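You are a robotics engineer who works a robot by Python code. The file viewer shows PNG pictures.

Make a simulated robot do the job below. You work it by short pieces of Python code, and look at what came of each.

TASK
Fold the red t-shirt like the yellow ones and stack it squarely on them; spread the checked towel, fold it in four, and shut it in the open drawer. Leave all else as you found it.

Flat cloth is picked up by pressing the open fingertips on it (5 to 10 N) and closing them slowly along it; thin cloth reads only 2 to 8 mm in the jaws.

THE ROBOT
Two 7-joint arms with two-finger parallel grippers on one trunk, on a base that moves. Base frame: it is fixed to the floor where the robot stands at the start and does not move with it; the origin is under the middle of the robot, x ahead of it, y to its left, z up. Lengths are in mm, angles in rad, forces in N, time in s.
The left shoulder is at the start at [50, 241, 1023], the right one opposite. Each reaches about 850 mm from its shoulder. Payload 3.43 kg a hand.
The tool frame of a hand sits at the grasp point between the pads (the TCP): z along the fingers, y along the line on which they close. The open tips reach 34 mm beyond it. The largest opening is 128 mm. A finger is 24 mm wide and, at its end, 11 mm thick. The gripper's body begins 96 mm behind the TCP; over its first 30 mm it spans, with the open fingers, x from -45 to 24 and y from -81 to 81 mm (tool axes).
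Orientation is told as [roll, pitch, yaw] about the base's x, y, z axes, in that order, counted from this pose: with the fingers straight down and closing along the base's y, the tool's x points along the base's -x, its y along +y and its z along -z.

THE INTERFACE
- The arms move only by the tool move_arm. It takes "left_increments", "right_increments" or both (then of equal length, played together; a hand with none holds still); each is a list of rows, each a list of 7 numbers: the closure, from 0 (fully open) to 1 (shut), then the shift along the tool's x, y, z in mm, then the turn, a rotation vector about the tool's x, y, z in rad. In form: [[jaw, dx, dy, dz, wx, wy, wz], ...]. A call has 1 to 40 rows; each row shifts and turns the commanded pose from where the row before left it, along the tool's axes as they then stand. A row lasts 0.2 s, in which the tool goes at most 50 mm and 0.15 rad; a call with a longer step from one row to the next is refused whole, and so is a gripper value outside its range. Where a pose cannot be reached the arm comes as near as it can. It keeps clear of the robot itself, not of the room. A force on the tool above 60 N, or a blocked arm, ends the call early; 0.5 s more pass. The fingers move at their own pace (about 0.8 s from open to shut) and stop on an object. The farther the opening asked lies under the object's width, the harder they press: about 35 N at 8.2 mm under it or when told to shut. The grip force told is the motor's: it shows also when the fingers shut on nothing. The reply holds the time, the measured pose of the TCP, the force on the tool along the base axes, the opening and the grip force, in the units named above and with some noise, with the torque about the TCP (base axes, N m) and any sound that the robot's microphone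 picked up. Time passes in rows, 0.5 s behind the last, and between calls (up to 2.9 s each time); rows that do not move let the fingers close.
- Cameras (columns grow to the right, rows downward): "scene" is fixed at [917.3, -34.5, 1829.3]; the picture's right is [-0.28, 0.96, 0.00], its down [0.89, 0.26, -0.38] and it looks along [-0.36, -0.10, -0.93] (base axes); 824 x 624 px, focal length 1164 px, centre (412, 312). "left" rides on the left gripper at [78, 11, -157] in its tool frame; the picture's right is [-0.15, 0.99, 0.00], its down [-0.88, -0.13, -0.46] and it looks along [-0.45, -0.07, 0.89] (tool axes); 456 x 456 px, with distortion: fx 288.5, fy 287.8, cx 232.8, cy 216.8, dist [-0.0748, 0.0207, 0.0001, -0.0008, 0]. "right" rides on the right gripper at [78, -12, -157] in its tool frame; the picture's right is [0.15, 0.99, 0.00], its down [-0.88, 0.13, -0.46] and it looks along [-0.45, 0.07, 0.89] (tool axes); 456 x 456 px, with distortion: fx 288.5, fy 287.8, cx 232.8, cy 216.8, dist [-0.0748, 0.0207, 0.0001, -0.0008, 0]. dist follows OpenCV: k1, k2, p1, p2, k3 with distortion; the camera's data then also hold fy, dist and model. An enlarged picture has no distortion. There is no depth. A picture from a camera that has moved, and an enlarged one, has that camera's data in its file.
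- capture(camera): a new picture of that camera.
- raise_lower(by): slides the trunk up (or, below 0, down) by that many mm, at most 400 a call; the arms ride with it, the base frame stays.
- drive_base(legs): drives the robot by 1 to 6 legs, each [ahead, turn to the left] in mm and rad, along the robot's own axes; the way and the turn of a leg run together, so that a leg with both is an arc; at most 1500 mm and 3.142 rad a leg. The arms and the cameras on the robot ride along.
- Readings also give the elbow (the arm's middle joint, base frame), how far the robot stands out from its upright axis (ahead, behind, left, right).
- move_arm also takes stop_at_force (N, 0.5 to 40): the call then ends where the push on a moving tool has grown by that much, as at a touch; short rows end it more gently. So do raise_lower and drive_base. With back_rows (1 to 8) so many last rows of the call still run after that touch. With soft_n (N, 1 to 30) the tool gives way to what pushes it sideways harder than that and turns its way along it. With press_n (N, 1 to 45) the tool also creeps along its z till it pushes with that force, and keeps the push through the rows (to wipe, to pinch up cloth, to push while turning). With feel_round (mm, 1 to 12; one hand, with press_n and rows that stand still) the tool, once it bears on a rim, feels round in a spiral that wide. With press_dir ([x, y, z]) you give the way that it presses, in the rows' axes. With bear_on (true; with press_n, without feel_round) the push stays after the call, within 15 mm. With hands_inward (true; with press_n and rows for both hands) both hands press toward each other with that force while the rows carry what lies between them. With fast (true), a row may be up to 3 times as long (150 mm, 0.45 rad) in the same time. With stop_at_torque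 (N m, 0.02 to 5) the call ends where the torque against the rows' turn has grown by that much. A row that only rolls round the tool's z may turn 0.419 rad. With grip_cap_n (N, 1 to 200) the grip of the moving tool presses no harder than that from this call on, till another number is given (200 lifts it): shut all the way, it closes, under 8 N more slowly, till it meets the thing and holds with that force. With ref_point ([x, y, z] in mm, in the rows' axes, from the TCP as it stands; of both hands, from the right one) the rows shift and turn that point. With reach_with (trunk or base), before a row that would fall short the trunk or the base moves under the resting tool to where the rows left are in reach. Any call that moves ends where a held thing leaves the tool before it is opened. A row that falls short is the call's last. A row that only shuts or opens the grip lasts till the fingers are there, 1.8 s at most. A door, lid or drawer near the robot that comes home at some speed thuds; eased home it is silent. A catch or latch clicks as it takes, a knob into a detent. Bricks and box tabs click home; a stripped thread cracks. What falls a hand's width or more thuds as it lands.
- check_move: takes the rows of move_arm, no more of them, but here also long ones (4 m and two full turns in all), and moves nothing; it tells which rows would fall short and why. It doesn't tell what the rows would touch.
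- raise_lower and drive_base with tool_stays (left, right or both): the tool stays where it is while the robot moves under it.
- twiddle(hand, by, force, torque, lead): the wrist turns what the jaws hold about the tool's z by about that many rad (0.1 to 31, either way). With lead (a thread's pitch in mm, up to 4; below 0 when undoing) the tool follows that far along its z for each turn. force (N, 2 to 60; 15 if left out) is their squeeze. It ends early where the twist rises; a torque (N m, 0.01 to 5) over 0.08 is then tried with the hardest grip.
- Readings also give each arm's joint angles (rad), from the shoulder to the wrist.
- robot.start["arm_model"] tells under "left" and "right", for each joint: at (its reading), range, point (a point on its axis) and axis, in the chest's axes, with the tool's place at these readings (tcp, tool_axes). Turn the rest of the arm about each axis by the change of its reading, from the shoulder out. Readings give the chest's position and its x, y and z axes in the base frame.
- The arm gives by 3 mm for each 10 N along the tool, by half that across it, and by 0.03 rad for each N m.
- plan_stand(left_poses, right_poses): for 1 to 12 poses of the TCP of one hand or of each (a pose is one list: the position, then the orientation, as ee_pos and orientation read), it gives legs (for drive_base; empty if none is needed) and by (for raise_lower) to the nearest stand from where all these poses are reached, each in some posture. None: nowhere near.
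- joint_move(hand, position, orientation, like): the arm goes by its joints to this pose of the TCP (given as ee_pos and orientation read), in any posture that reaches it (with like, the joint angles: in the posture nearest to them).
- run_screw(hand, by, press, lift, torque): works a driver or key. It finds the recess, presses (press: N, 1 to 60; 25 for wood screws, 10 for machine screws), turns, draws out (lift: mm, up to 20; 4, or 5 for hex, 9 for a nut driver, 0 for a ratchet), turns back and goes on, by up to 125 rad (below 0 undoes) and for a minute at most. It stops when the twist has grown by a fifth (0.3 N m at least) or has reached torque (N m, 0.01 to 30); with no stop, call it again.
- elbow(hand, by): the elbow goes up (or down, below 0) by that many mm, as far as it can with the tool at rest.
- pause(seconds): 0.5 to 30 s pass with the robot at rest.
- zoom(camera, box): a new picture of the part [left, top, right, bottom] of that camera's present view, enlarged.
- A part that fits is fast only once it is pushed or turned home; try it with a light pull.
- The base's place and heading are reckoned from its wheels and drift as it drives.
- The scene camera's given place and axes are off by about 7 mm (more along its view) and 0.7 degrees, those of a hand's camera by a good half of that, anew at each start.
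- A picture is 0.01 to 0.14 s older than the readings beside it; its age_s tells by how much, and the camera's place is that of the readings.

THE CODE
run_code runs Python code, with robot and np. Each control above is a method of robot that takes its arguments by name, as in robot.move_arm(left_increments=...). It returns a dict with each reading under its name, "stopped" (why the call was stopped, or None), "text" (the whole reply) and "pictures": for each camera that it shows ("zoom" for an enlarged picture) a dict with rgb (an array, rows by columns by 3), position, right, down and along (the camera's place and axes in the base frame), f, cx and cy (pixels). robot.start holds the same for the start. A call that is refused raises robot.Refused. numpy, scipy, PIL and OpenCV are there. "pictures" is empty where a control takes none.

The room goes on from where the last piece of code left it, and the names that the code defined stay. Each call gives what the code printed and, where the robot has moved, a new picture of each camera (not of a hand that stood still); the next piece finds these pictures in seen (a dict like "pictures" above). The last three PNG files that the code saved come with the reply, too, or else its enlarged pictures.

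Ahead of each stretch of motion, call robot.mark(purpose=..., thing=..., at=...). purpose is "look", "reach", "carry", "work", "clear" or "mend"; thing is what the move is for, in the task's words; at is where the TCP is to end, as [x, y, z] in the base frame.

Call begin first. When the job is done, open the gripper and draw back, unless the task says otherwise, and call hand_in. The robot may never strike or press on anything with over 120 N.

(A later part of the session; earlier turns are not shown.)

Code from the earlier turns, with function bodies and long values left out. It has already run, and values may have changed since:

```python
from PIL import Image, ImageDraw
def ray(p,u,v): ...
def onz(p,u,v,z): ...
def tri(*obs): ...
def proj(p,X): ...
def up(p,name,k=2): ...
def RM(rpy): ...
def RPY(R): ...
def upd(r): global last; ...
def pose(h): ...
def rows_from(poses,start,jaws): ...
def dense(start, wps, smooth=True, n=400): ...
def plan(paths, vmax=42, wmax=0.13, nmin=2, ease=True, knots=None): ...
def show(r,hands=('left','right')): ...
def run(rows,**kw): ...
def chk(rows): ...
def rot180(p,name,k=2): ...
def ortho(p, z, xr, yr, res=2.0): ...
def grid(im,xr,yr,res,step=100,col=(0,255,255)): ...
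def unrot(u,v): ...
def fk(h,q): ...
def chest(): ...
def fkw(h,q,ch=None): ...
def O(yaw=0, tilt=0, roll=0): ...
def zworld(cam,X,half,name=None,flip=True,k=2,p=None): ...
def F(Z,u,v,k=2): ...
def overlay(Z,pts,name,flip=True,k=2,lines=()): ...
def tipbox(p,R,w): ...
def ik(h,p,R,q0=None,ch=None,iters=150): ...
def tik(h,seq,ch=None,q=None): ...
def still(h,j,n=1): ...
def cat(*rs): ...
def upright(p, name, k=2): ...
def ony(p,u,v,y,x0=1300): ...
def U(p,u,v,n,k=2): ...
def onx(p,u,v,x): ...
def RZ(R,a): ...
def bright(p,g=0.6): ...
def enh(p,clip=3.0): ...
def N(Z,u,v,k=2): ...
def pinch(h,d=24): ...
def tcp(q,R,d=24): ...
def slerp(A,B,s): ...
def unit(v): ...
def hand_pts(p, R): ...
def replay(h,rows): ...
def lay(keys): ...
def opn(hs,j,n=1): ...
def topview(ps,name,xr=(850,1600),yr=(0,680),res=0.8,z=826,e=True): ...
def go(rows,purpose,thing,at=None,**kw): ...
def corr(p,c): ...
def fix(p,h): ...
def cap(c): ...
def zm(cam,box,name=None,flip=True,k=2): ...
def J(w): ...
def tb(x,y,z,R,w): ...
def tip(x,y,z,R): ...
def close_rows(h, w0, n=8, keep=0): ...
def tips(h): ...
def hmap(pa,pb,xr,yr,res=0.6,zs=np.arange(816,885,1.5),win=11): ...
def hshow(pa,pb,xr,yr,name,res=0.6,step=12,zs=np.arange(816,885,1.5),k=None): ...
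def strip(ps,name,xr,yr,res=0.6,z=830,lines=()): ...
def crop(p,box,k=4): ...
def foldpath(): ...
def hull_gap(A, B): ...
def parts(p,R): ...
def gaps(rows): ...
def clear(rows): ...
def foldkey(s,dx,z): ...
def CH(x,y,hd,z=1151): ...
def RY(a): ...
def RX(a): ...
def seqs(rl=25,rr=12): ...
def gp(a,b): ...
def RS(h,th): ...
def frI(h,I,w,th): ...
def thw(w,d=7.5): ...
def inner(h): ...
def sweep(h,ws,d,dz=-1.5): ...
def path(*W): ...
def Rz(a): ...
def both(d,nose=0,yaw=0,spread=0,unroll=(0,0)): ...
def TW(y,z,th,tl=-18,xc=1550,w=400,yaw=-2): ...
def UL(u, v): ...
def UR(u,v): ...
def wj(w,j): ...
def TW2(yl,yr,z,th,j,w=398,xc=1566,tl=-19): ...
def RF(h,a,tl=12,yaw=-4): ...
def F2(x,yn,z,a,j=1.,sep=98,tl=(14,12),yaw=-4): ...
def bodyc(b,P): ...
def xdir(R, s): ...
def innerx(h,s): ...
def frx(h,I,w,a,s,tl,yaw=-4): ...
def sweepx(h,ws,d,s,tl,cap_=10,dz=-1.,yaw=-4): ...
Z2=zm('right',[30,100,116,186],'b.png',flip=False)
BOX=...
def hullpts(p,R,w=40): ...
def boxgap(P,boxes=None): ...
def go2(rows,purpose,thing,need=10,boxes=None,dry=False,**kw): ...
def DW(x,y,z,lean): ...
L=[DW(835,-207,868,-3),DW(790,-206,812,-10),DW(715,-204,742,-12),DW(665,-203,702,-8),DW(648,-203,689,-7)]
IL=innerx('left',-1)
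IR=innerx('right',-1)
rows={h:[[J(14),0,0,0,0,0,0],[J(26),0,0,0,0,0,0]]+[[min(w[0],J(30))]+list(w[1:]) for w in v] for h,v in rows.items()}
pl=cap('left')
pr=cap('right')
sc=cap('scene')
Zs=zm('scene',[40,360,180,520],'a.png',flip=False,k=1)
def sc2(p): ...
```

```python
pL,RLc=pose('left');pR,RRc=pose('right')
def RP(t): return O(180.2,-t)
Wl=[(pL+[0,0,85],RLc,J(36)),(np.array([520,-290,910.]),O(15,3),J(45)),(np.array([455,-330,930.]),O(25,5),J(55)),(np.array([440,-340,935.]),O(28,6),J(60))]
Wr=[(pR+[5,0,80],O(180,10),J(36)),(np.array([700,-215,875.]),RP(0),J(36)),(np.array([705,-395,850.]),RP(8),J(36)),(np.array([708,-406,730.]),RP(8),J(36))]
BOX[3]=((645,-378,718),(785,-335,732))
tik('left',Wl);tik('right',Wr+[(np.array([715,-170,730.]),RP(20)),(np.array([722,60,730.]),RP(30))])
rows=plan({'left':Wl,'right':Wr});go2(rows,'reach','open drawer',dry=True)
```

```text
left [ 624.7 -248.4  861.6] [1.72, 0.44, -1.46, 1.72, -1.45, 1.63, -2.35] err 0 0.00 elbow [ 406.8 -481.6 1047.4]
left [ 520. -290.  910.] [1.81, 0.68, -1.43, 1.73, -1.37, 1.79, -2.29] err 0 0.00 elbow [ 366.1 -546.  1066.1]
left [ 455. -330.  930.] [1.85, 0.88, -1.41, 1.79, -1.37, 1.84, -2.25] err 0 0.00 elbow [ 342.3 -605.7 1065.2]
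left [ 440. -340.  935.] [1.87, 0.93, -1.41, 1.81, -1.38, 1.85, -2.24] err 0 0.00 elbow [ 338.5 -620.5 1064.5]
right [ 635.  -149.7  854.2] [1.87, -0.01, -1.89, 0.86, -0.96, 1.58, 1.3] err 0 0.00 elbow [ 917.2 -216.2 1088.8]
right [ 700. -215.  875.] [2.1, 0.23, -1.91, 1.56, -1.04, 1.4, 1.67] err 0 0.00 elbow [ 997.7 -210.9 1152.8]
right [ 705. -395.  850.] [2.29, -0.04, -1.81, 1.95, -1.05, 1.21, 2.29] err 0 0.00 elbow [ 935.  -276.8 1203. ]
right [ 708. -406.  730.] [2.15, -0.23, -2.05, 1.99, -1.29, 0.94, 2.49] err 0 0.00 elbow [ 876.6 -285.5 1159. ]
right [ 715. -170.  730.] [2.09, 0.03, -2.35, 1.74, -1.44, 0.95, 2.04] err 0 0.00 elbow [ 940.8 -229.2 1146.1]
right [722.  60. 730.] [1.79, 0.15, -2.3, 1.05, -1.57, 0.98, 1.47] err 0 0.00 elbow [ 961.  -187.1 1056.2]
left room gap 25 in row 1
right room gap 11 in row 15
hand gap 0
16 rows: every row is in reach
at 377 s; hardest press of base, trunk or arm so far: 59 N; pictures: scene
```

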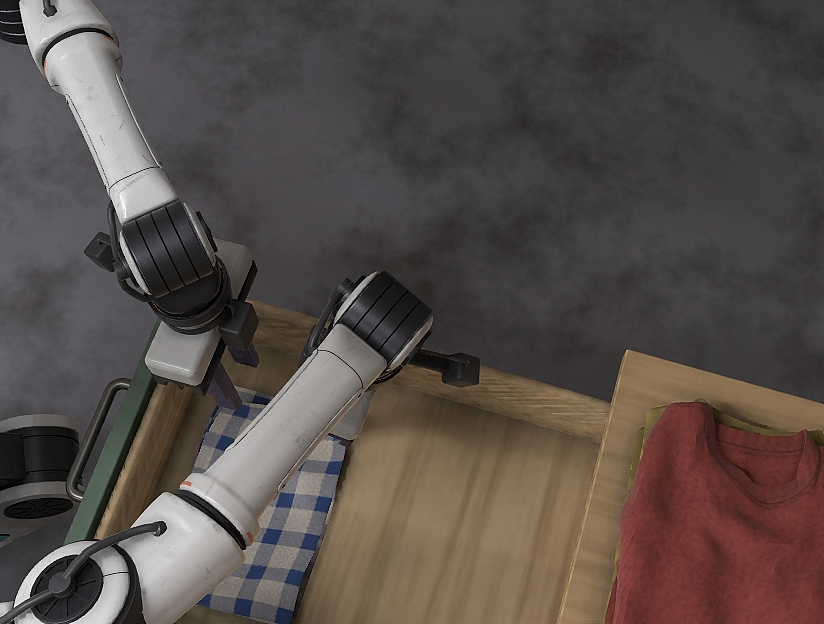

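```python
Wl=[(pL+[0,0,85],RLc,J(36)),(np.array([520,-285,900.]),O(10,5),J(45)),(np.array([450,-320,925.]),O(18,5),J(55)),(np.array([435,-335,932.]),O(22,6),J(60)),(np.array([430,-340,935.]),O(24,6),J(60))]
Wr=[(pR+[3,0,82],O(180,14),J(36)),(np.array([690,-165,875.]),O(180,11),J(36)),(np.array([712,-290,872.]),RP(-2),J(36)),(np.array([708,-403,845.]),RP(8),J(36)),(np.array([708,-408,730.]),RP(8),J(36))]
rows=plan({'left':Wl,'right':Wr});print(np.round(gaps(rows)))
r=go2(rows,'reach','open drawer')
pl=cap('left');pr=cap('right')
Image.fromarray(np.hstack([enh(pl)['rgb'][::-1,::-1],enh(pr)['rgb']])).resize((1824,912),Image.LANCZOS).save('a.png')
sc=cap('scene');Zs=zm('scene',[120,360,420,624],'b.png',flip=False,k=1)
```

```text
[ 42.  43.  42.  43.  48.  52.  52.  64.  80.  86.  92. 102. 116. 124. 145. 154. 157.]
left room gap 25 in row 1
right room gap 12 in row 16
hand gap 42
17 rows: every row is in reach
t 381.1 stopped: None
  left [430.9, -339.2, 936.4] [0.003, -0.101, 1.955] F [0.4, -0.1, -0.7] w 58.2 g 0.1 elb [338.0, -623.0, 1066.0]
  right [708.0, -408.4, 728.8] [0.002, 0.143, -1.604] F [0.1, 1.0, -0.2] w 35.6 g 0.0 elb [874.0, -284.0, 1155.0]
   left joints allow a turn about the tool's z of: [0.698, -5.411] | right joints allow a turn about the tool's z of: [0.175, -5.411] | hardest press of base, trunk or arm so far: 59 N | stops so far: 3, the hardest at 71 N
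at 381 s; hardest press of base, trunk or arm so far: 59 N; pictures: scene, right, left, a.png, b.png
```

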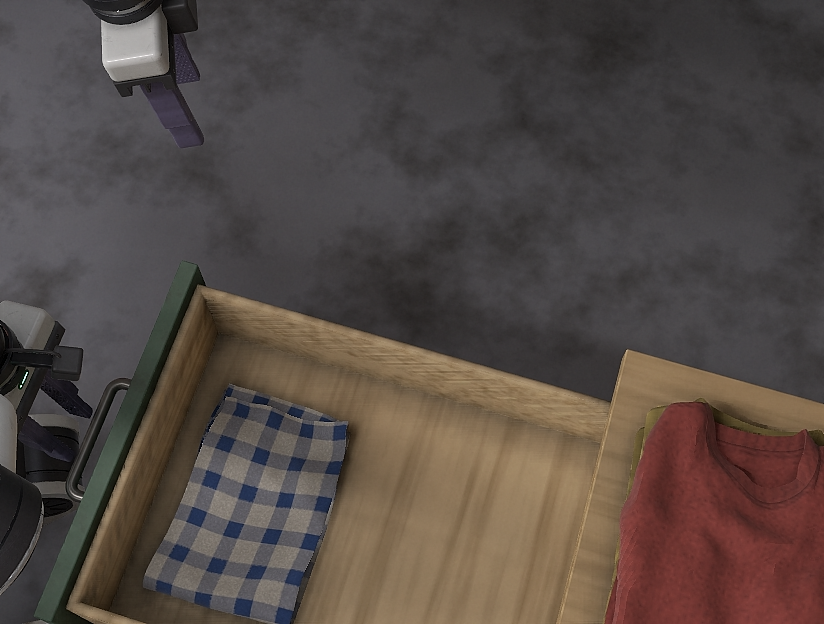

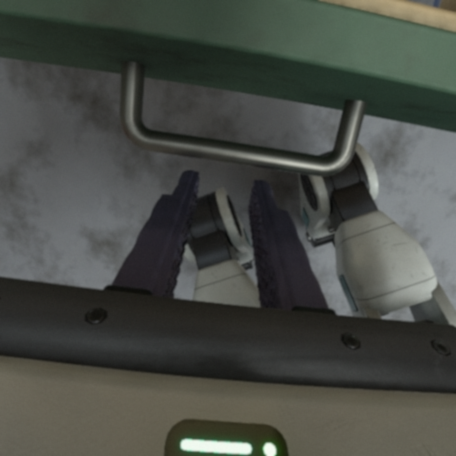

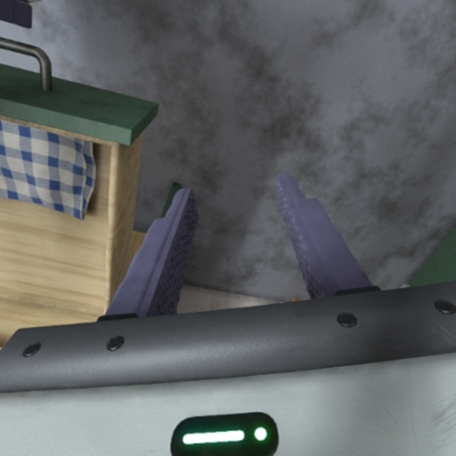

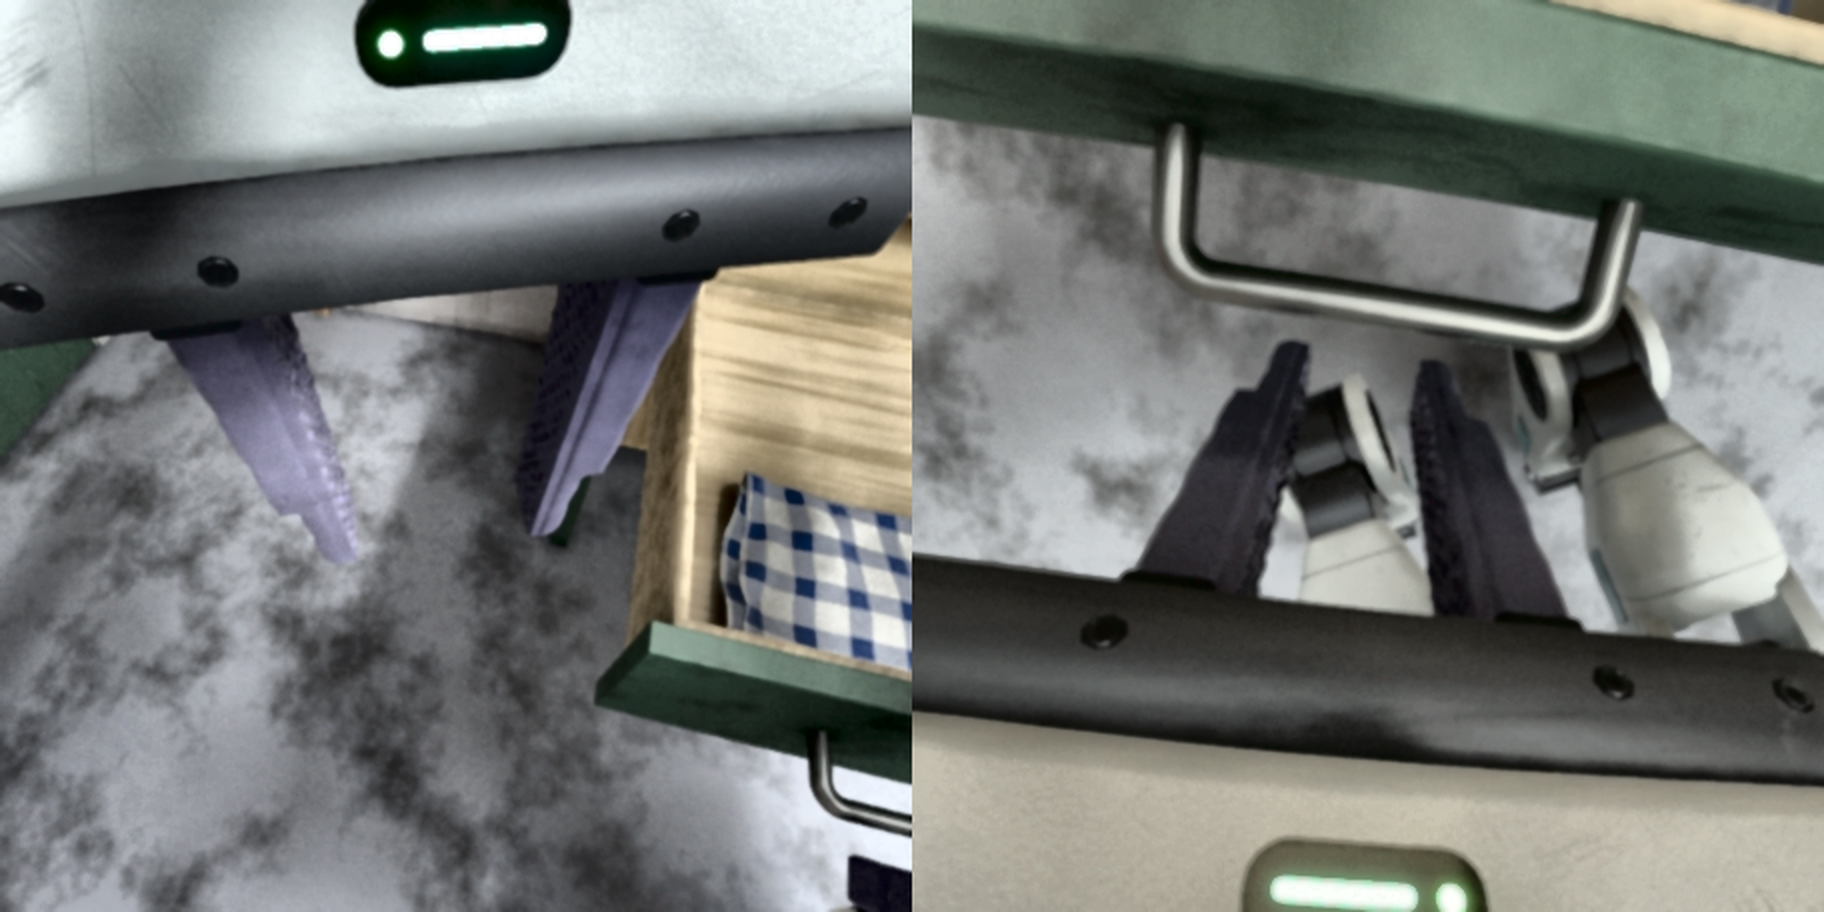

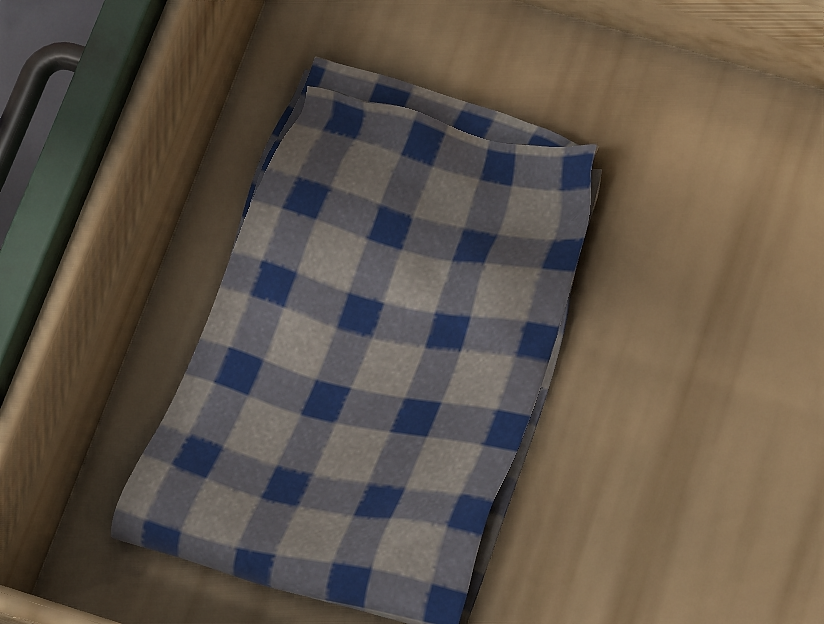

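```python
BX2=BOX[4:]
rows=plan({'right':[(np.array([709,-386,729.]),RP(8),J(36))]},vmax=8)
r=go2(rows,'work','open drawer',boxes=BX2)
rows=plan({'right':[(np.array([715,-190,729.]),RP(18),J(36)),(np.array([720.5,-15,729.]),RP(27),J(36))]},vmax=22)
r=go2(rows,'work','open drawer',boxes=BX2)
pl=cap('left');pr=cap('right')
Image.fromarray(np.hstack([enh(pl)['rgb'][::-1,::-1],enh(pr)['rgb']])).resize((1824,912),Image.LANCZOS).save('a.png')
```

```text
right room gap 384 in row 3
3 rows: every row is in reach
t 382.0 stopped: None
  right [709.1, -387.7, 728.9] [0.0, 0.136, -1.599] F [-1.0, -2.9, -0.7] w 35.6 g 0.2 elb [886.0, -272.0, 1154.0]
   right joints allow a turn about the tool's z of: [0.524, -5.411] | hardest press of base, trunk or arm so far: 59 N | stops so far: 3, the hardest at 71 N
right room gap 87 in row 17
17 rows: every row is in reach
t 385.8 stopped: None
  right [721.5, -14.6, 727.6] [0.007, 0.461, -1.599] F [-1.6, -2.6, -4.3] w 35.6 g 0.0 elb [980.0, -183.0, 1070.0]
   right joints allow a turn about the tool's z of: [1.396, -4.712] | hardest press of base, trunk or arm so far: 59 N | stops so far: 3, the hardest at 71 N
at 386 s; hardest press of base, trunk or arm so far: 59 N; pictures: scene, right, a.png
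```

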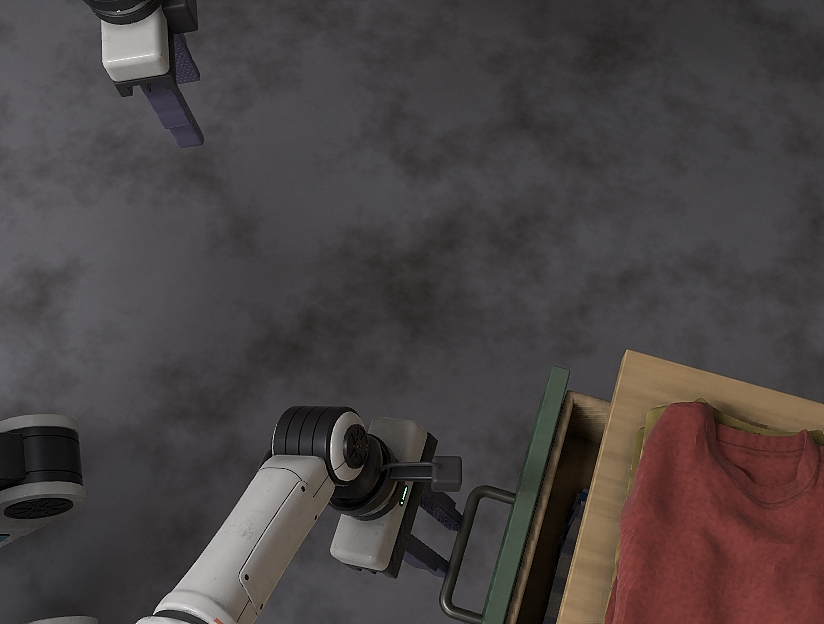

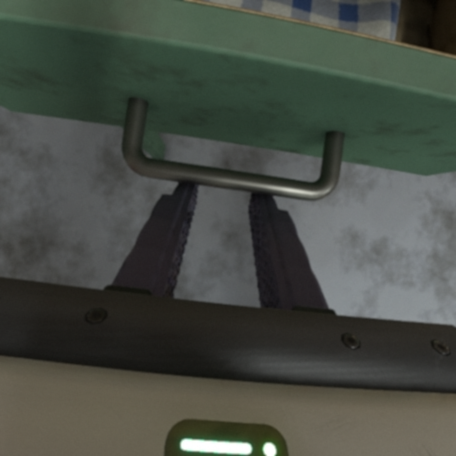

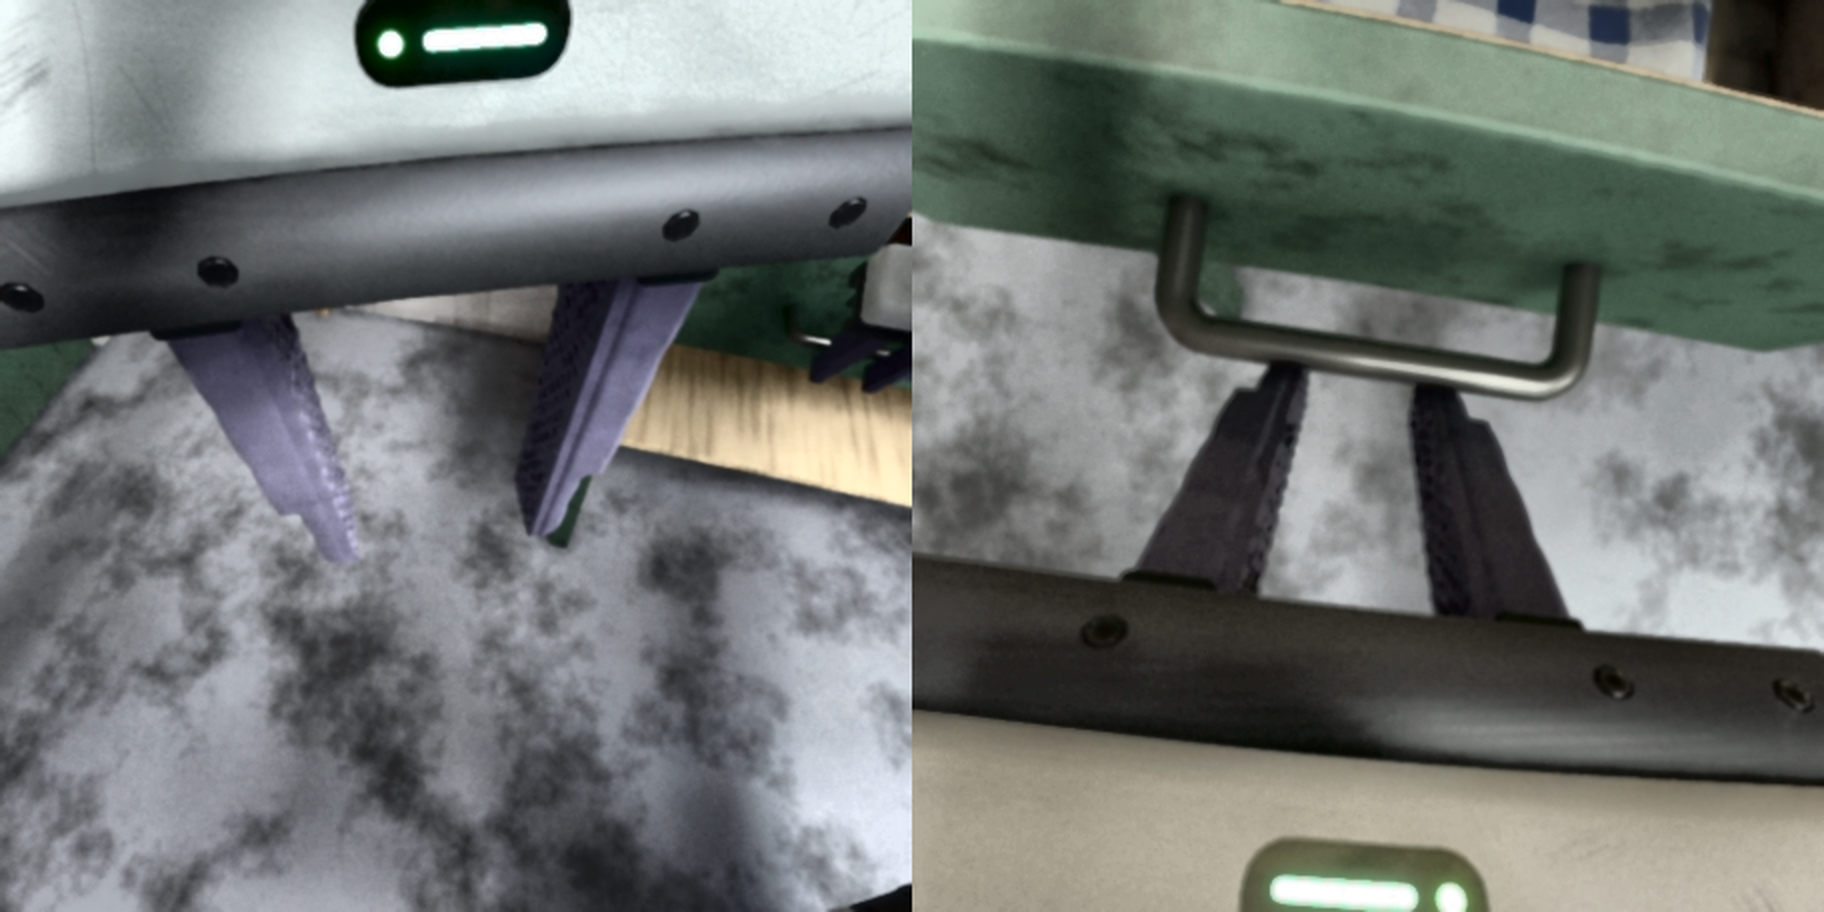

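```python
rows=plan({'right':[(np.array([724.5,82,728.]),RP(33),J(36))]},vmax=5,ease=False)
r=go2(rows,'work','open drawer',boxes=BX2,stop_at_force=10)
print(r['text'][-400:])
pl=cap('left');pr=cap('right')
Image.fromarray(np.hstack([enh(pl)['rgb'][::-1,::-1],enh(pr)['rgb']])).resize((1824,912),Image.LANCZOS).save('a.png')
```

```text
right room gap 7 in row 20
20 rows: every row is in reach
Traceback (most recent call last):
  File "code162", line 2, in <module>
    r=go2(rows,'work','open drawer',boxes=BX2,stop_at_force=10)
  File "code154", line 20, in go2
    if not ok or 'every row' not in c['text']: raise RuntimeError('not run')
                                               ^^^^^^^^^^^^^^^^^^^^^^^^^^^^^
RuntimeError: not run
at 386 s; hardest press of base, trunk or arm so far: 59 N; pictures: scene
```

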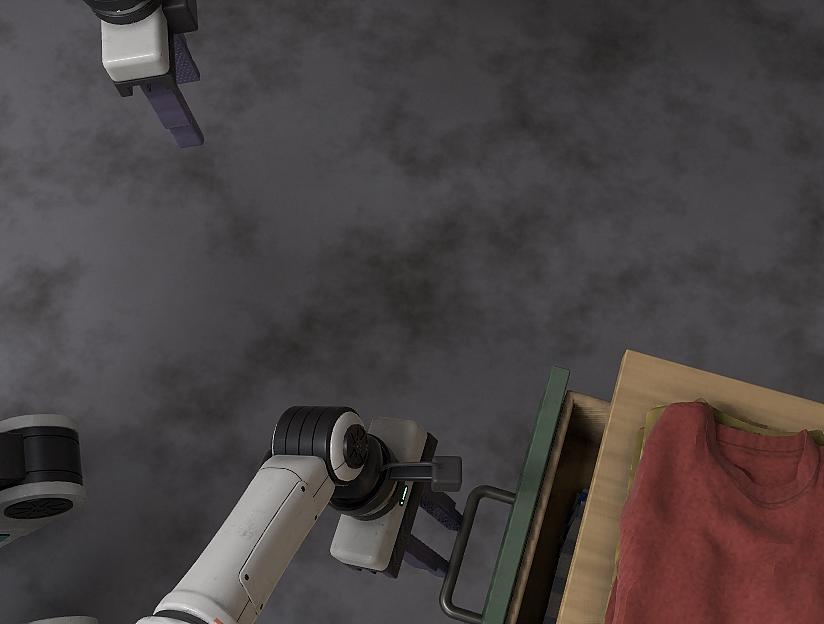

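```python
rows=plan({'right':[(np.array([724.3,76,727.]),RP(42),J(36))]},vmax=5,ease=False)
r=go2(rows,'work','open drawer',boxes=BX2,stop_at_force=10)
print(r['text'][-400:])
pl=cap('left');pr=cap('right')
Image.fromarray(np.hstack([enh(pl)['rgb'][::-1,::-1],enh(pr)['rgb']])).resize((1824,912),Image.LANCZOS).save('a.png')
```

```text
right room gap 25 in row 19
19 rows: every row is in reach
t 389.3 stopped: stopped in row 15 (right hand): the force on the tool changed by as much as was asked; the commanded pose now lies on the row's line, as far along as the tool got
  right [723.8, 44.8, 725.7] [0.0, 0.649, -1.597] F [-0.5, -0.1, -0.3] w 35.6 g 0.0 elb [981.0, -178.0, 1040.0]
   right joints allow a turn about the tool's z of: [1.396, -4.712] | heard: thud | hardest press of base, trunk or arm so far: 59 N | stops so far: 3, the hardest at 71 N | stopped in row 15 (right hand): the force on the tool changed by as much as was asked; the commanded pose now lies on the row's line, as far along as the tool got
50.0, 370.0]
chest position: [874.0, -624.9, 1004.1]
chest axes: [[-0.4419, 0.8971, 0.0], [-0.8971, -0.4419, -0.0001], [-0.0001, 0.0, 1.0]]
heard: thud
hardest press of base, trunk or arm so far: 59 N
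stops so far: 3, the hardest at 71 N
stopped in row 15 (right hand): the force on the tool changed by as much as was asked; the commanded pose now lies on the row's line, as far along as the tool got
at 389 s; hardest press of base, trunk or arm so far: 59 N; pictures: scene, right, a.png
```

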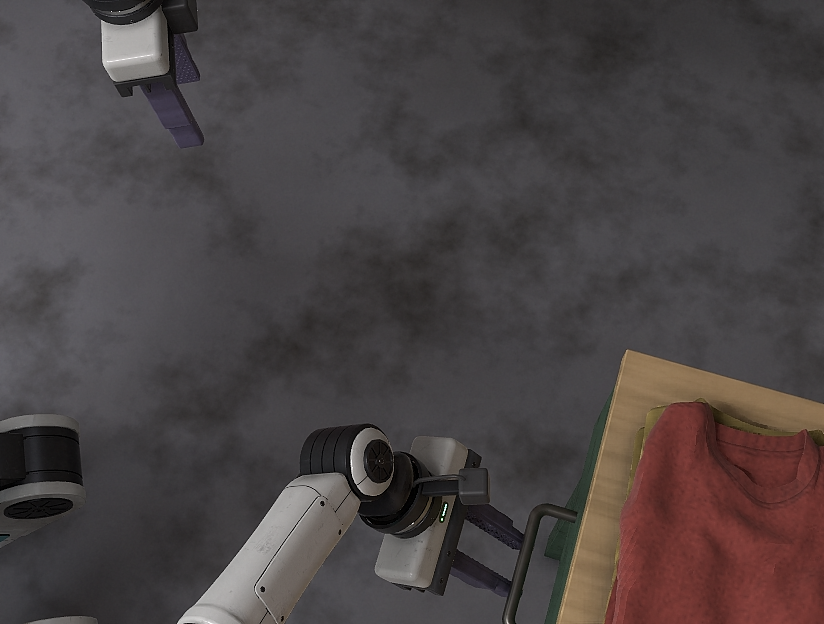

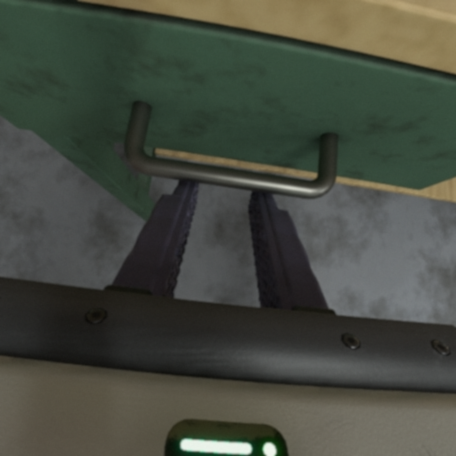

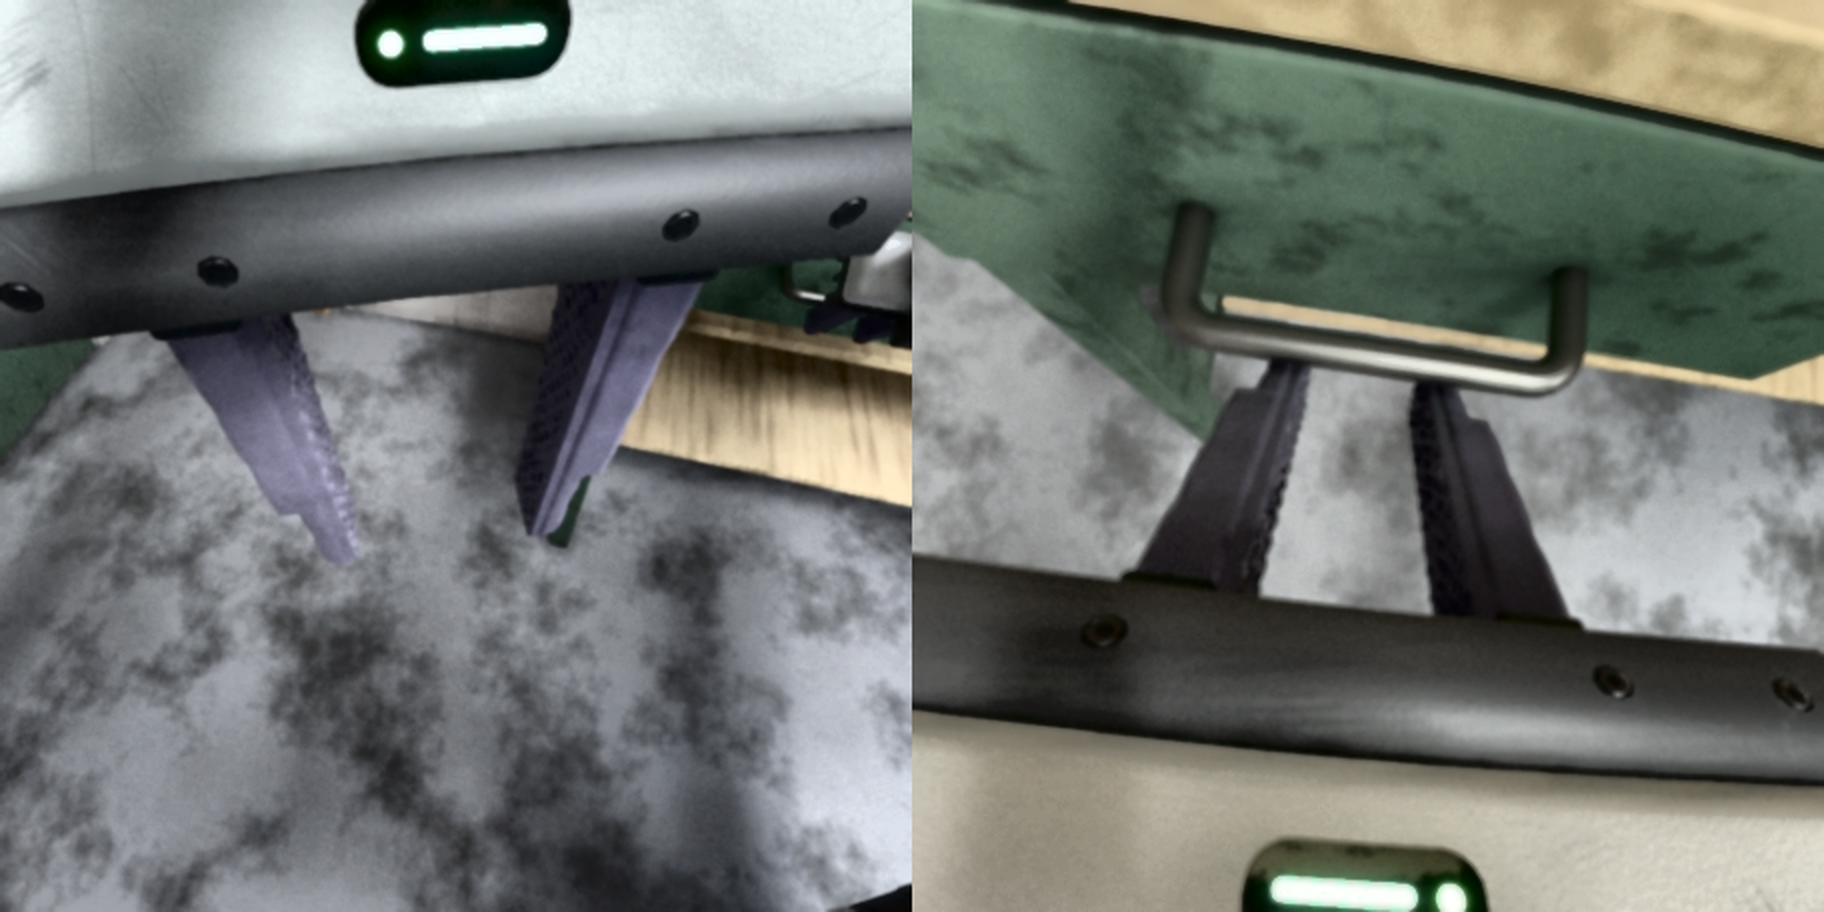

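```python
pL,RLc=pose('left');pR,RRc=pose('right')
rows=plan({'right':[(pR+[-1,-45,5],RRc,J(45)),(np.array([790,-150,900.]),O(185,-35),0.)],'left':[(pL,RLc,J(75)),(pL,RLc,0.)]},vmax=35)
r=go2(rows,'clear','open drawer',boxes=BX2)
pl=cap('left');pr=cap('right');sc=cap('scene')
Image.fromarray(np.hstack([enh(pl)['rgb'][::-1,::-1],enh(pr)['rgb']])).resize((1824,912),Image.LANCZOS).save('a.png')
Zs=zm('scene',[470,330,824,624],'b.png',flip=False,k=1)
```

```text
right room gap 55 in row 1
left room gap 386 in row 11
hand gap 188
11 rows: every row is in reach
t 392.0 stopped: None
  right [789.3, -149.9, 900.2] [0.002, 0.606, -1.52] F [0.3, 0.3, 0.5] w 127.9 g 0.1 elb [1078.0, -211.0, 1170.0]
  left [430.8, -338.9, 936.0] [0.002, -0.098, 1.957] F [0.5, -1.7, -0.6] w 126.1 g 0.0 elb [338.0, -623.0, 1066.0]
   left joints allow a turn about the tool's z of: [0.698, -5.411] | right joints allow a turn about the tool's z of: [1.047, -4.887] | hardest press of base, trunk or arm so far: 59 N | stops so far: 3, the hardest at 71 N
at 392 s; hardest press of base, trunk or arm so far: 59 N; pictures: scene, right, left, a.png, b.png
```

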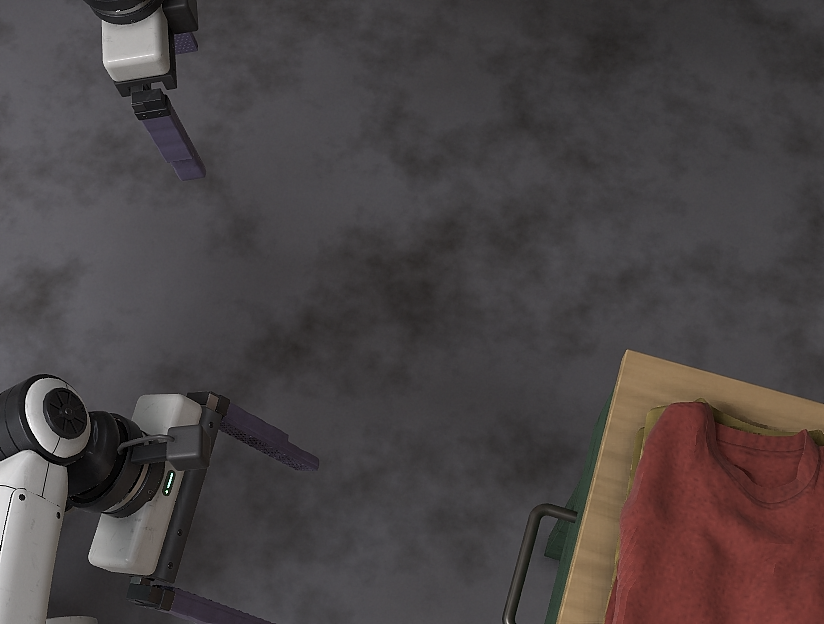

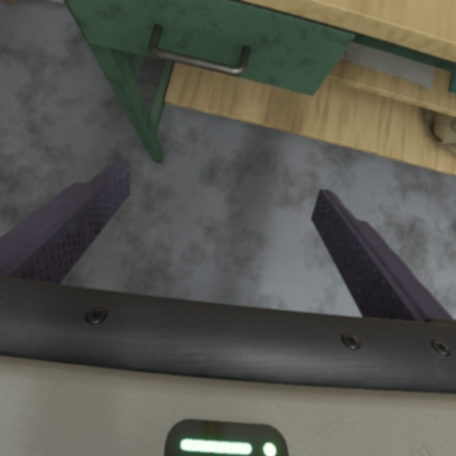

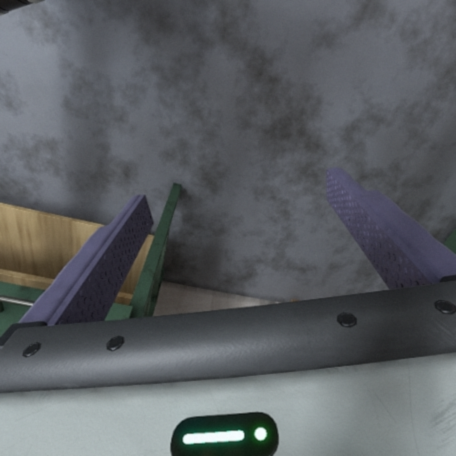

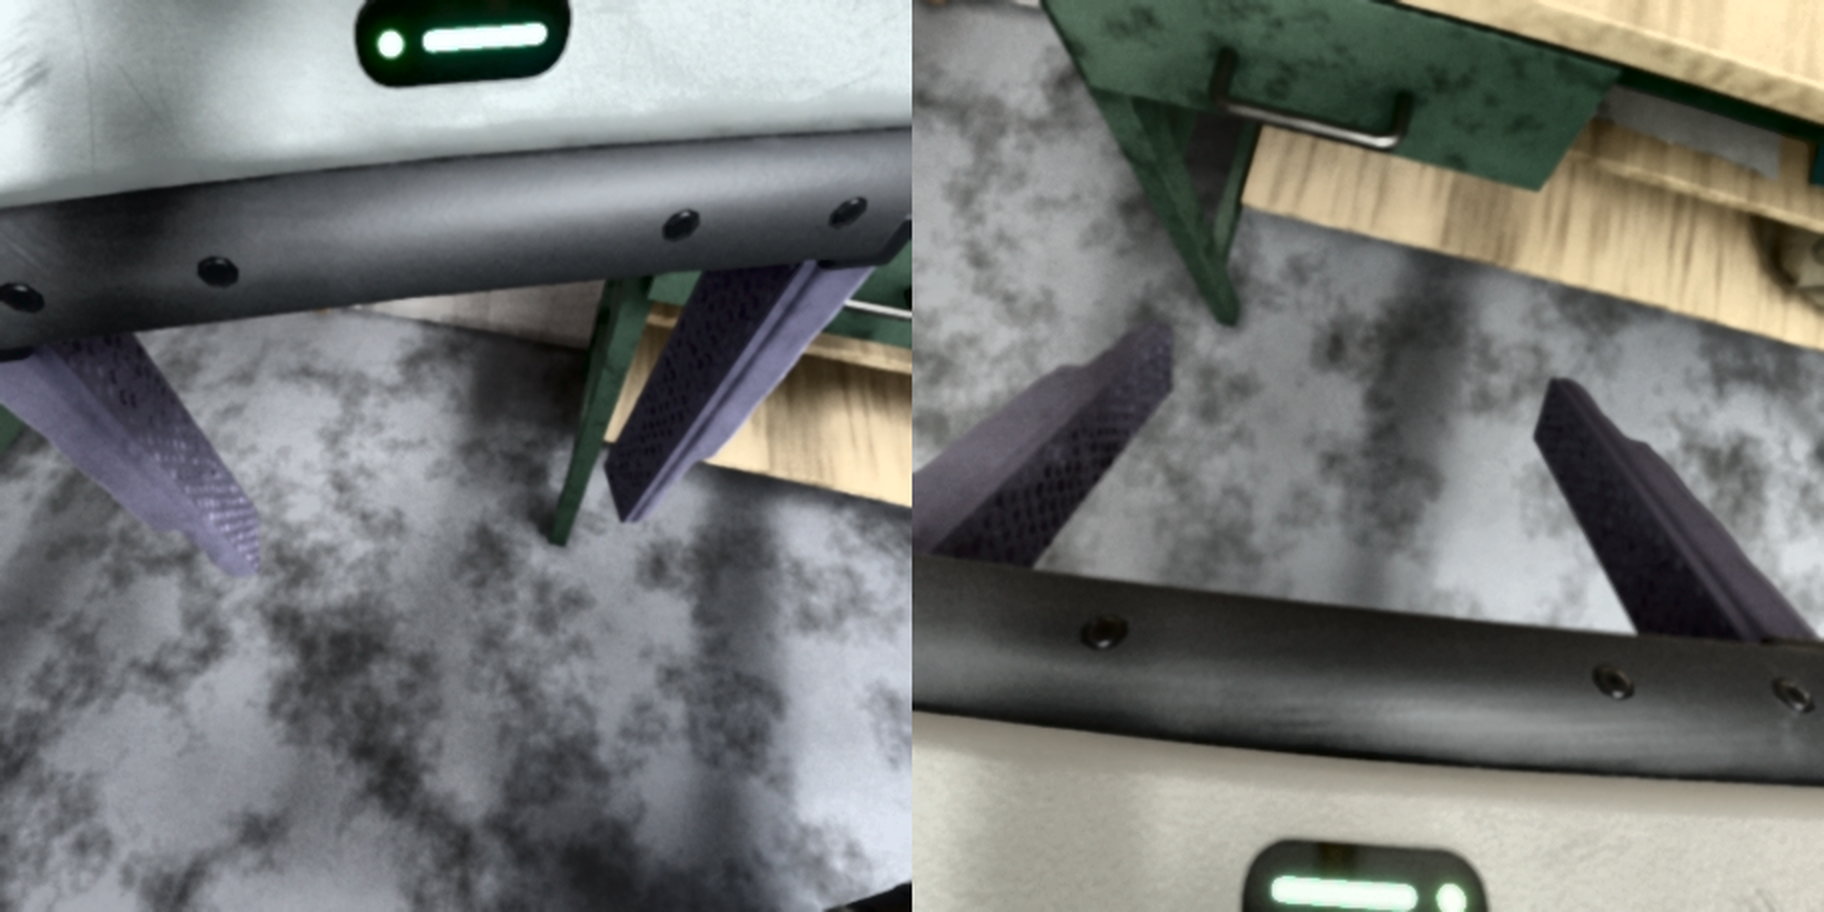

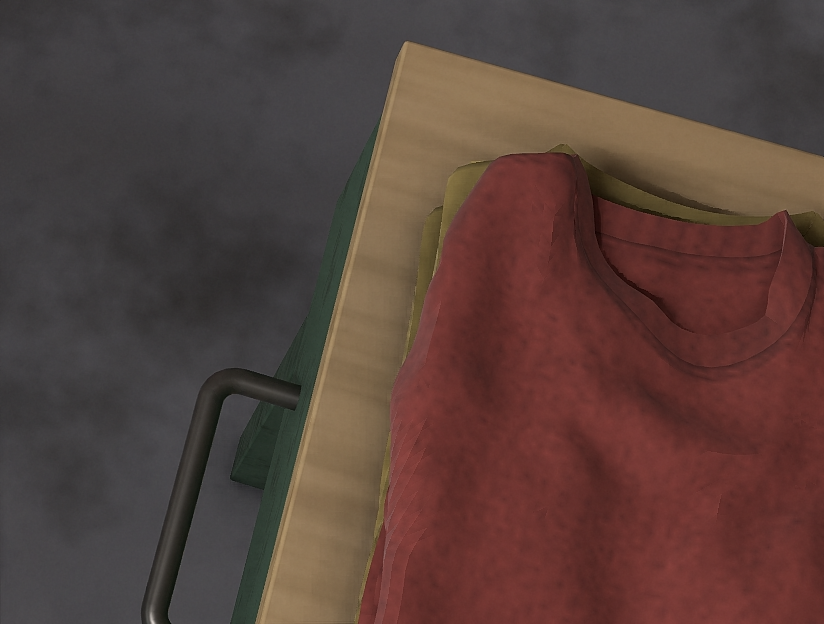

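Request:
hand_in()

```text
Handed in.
```

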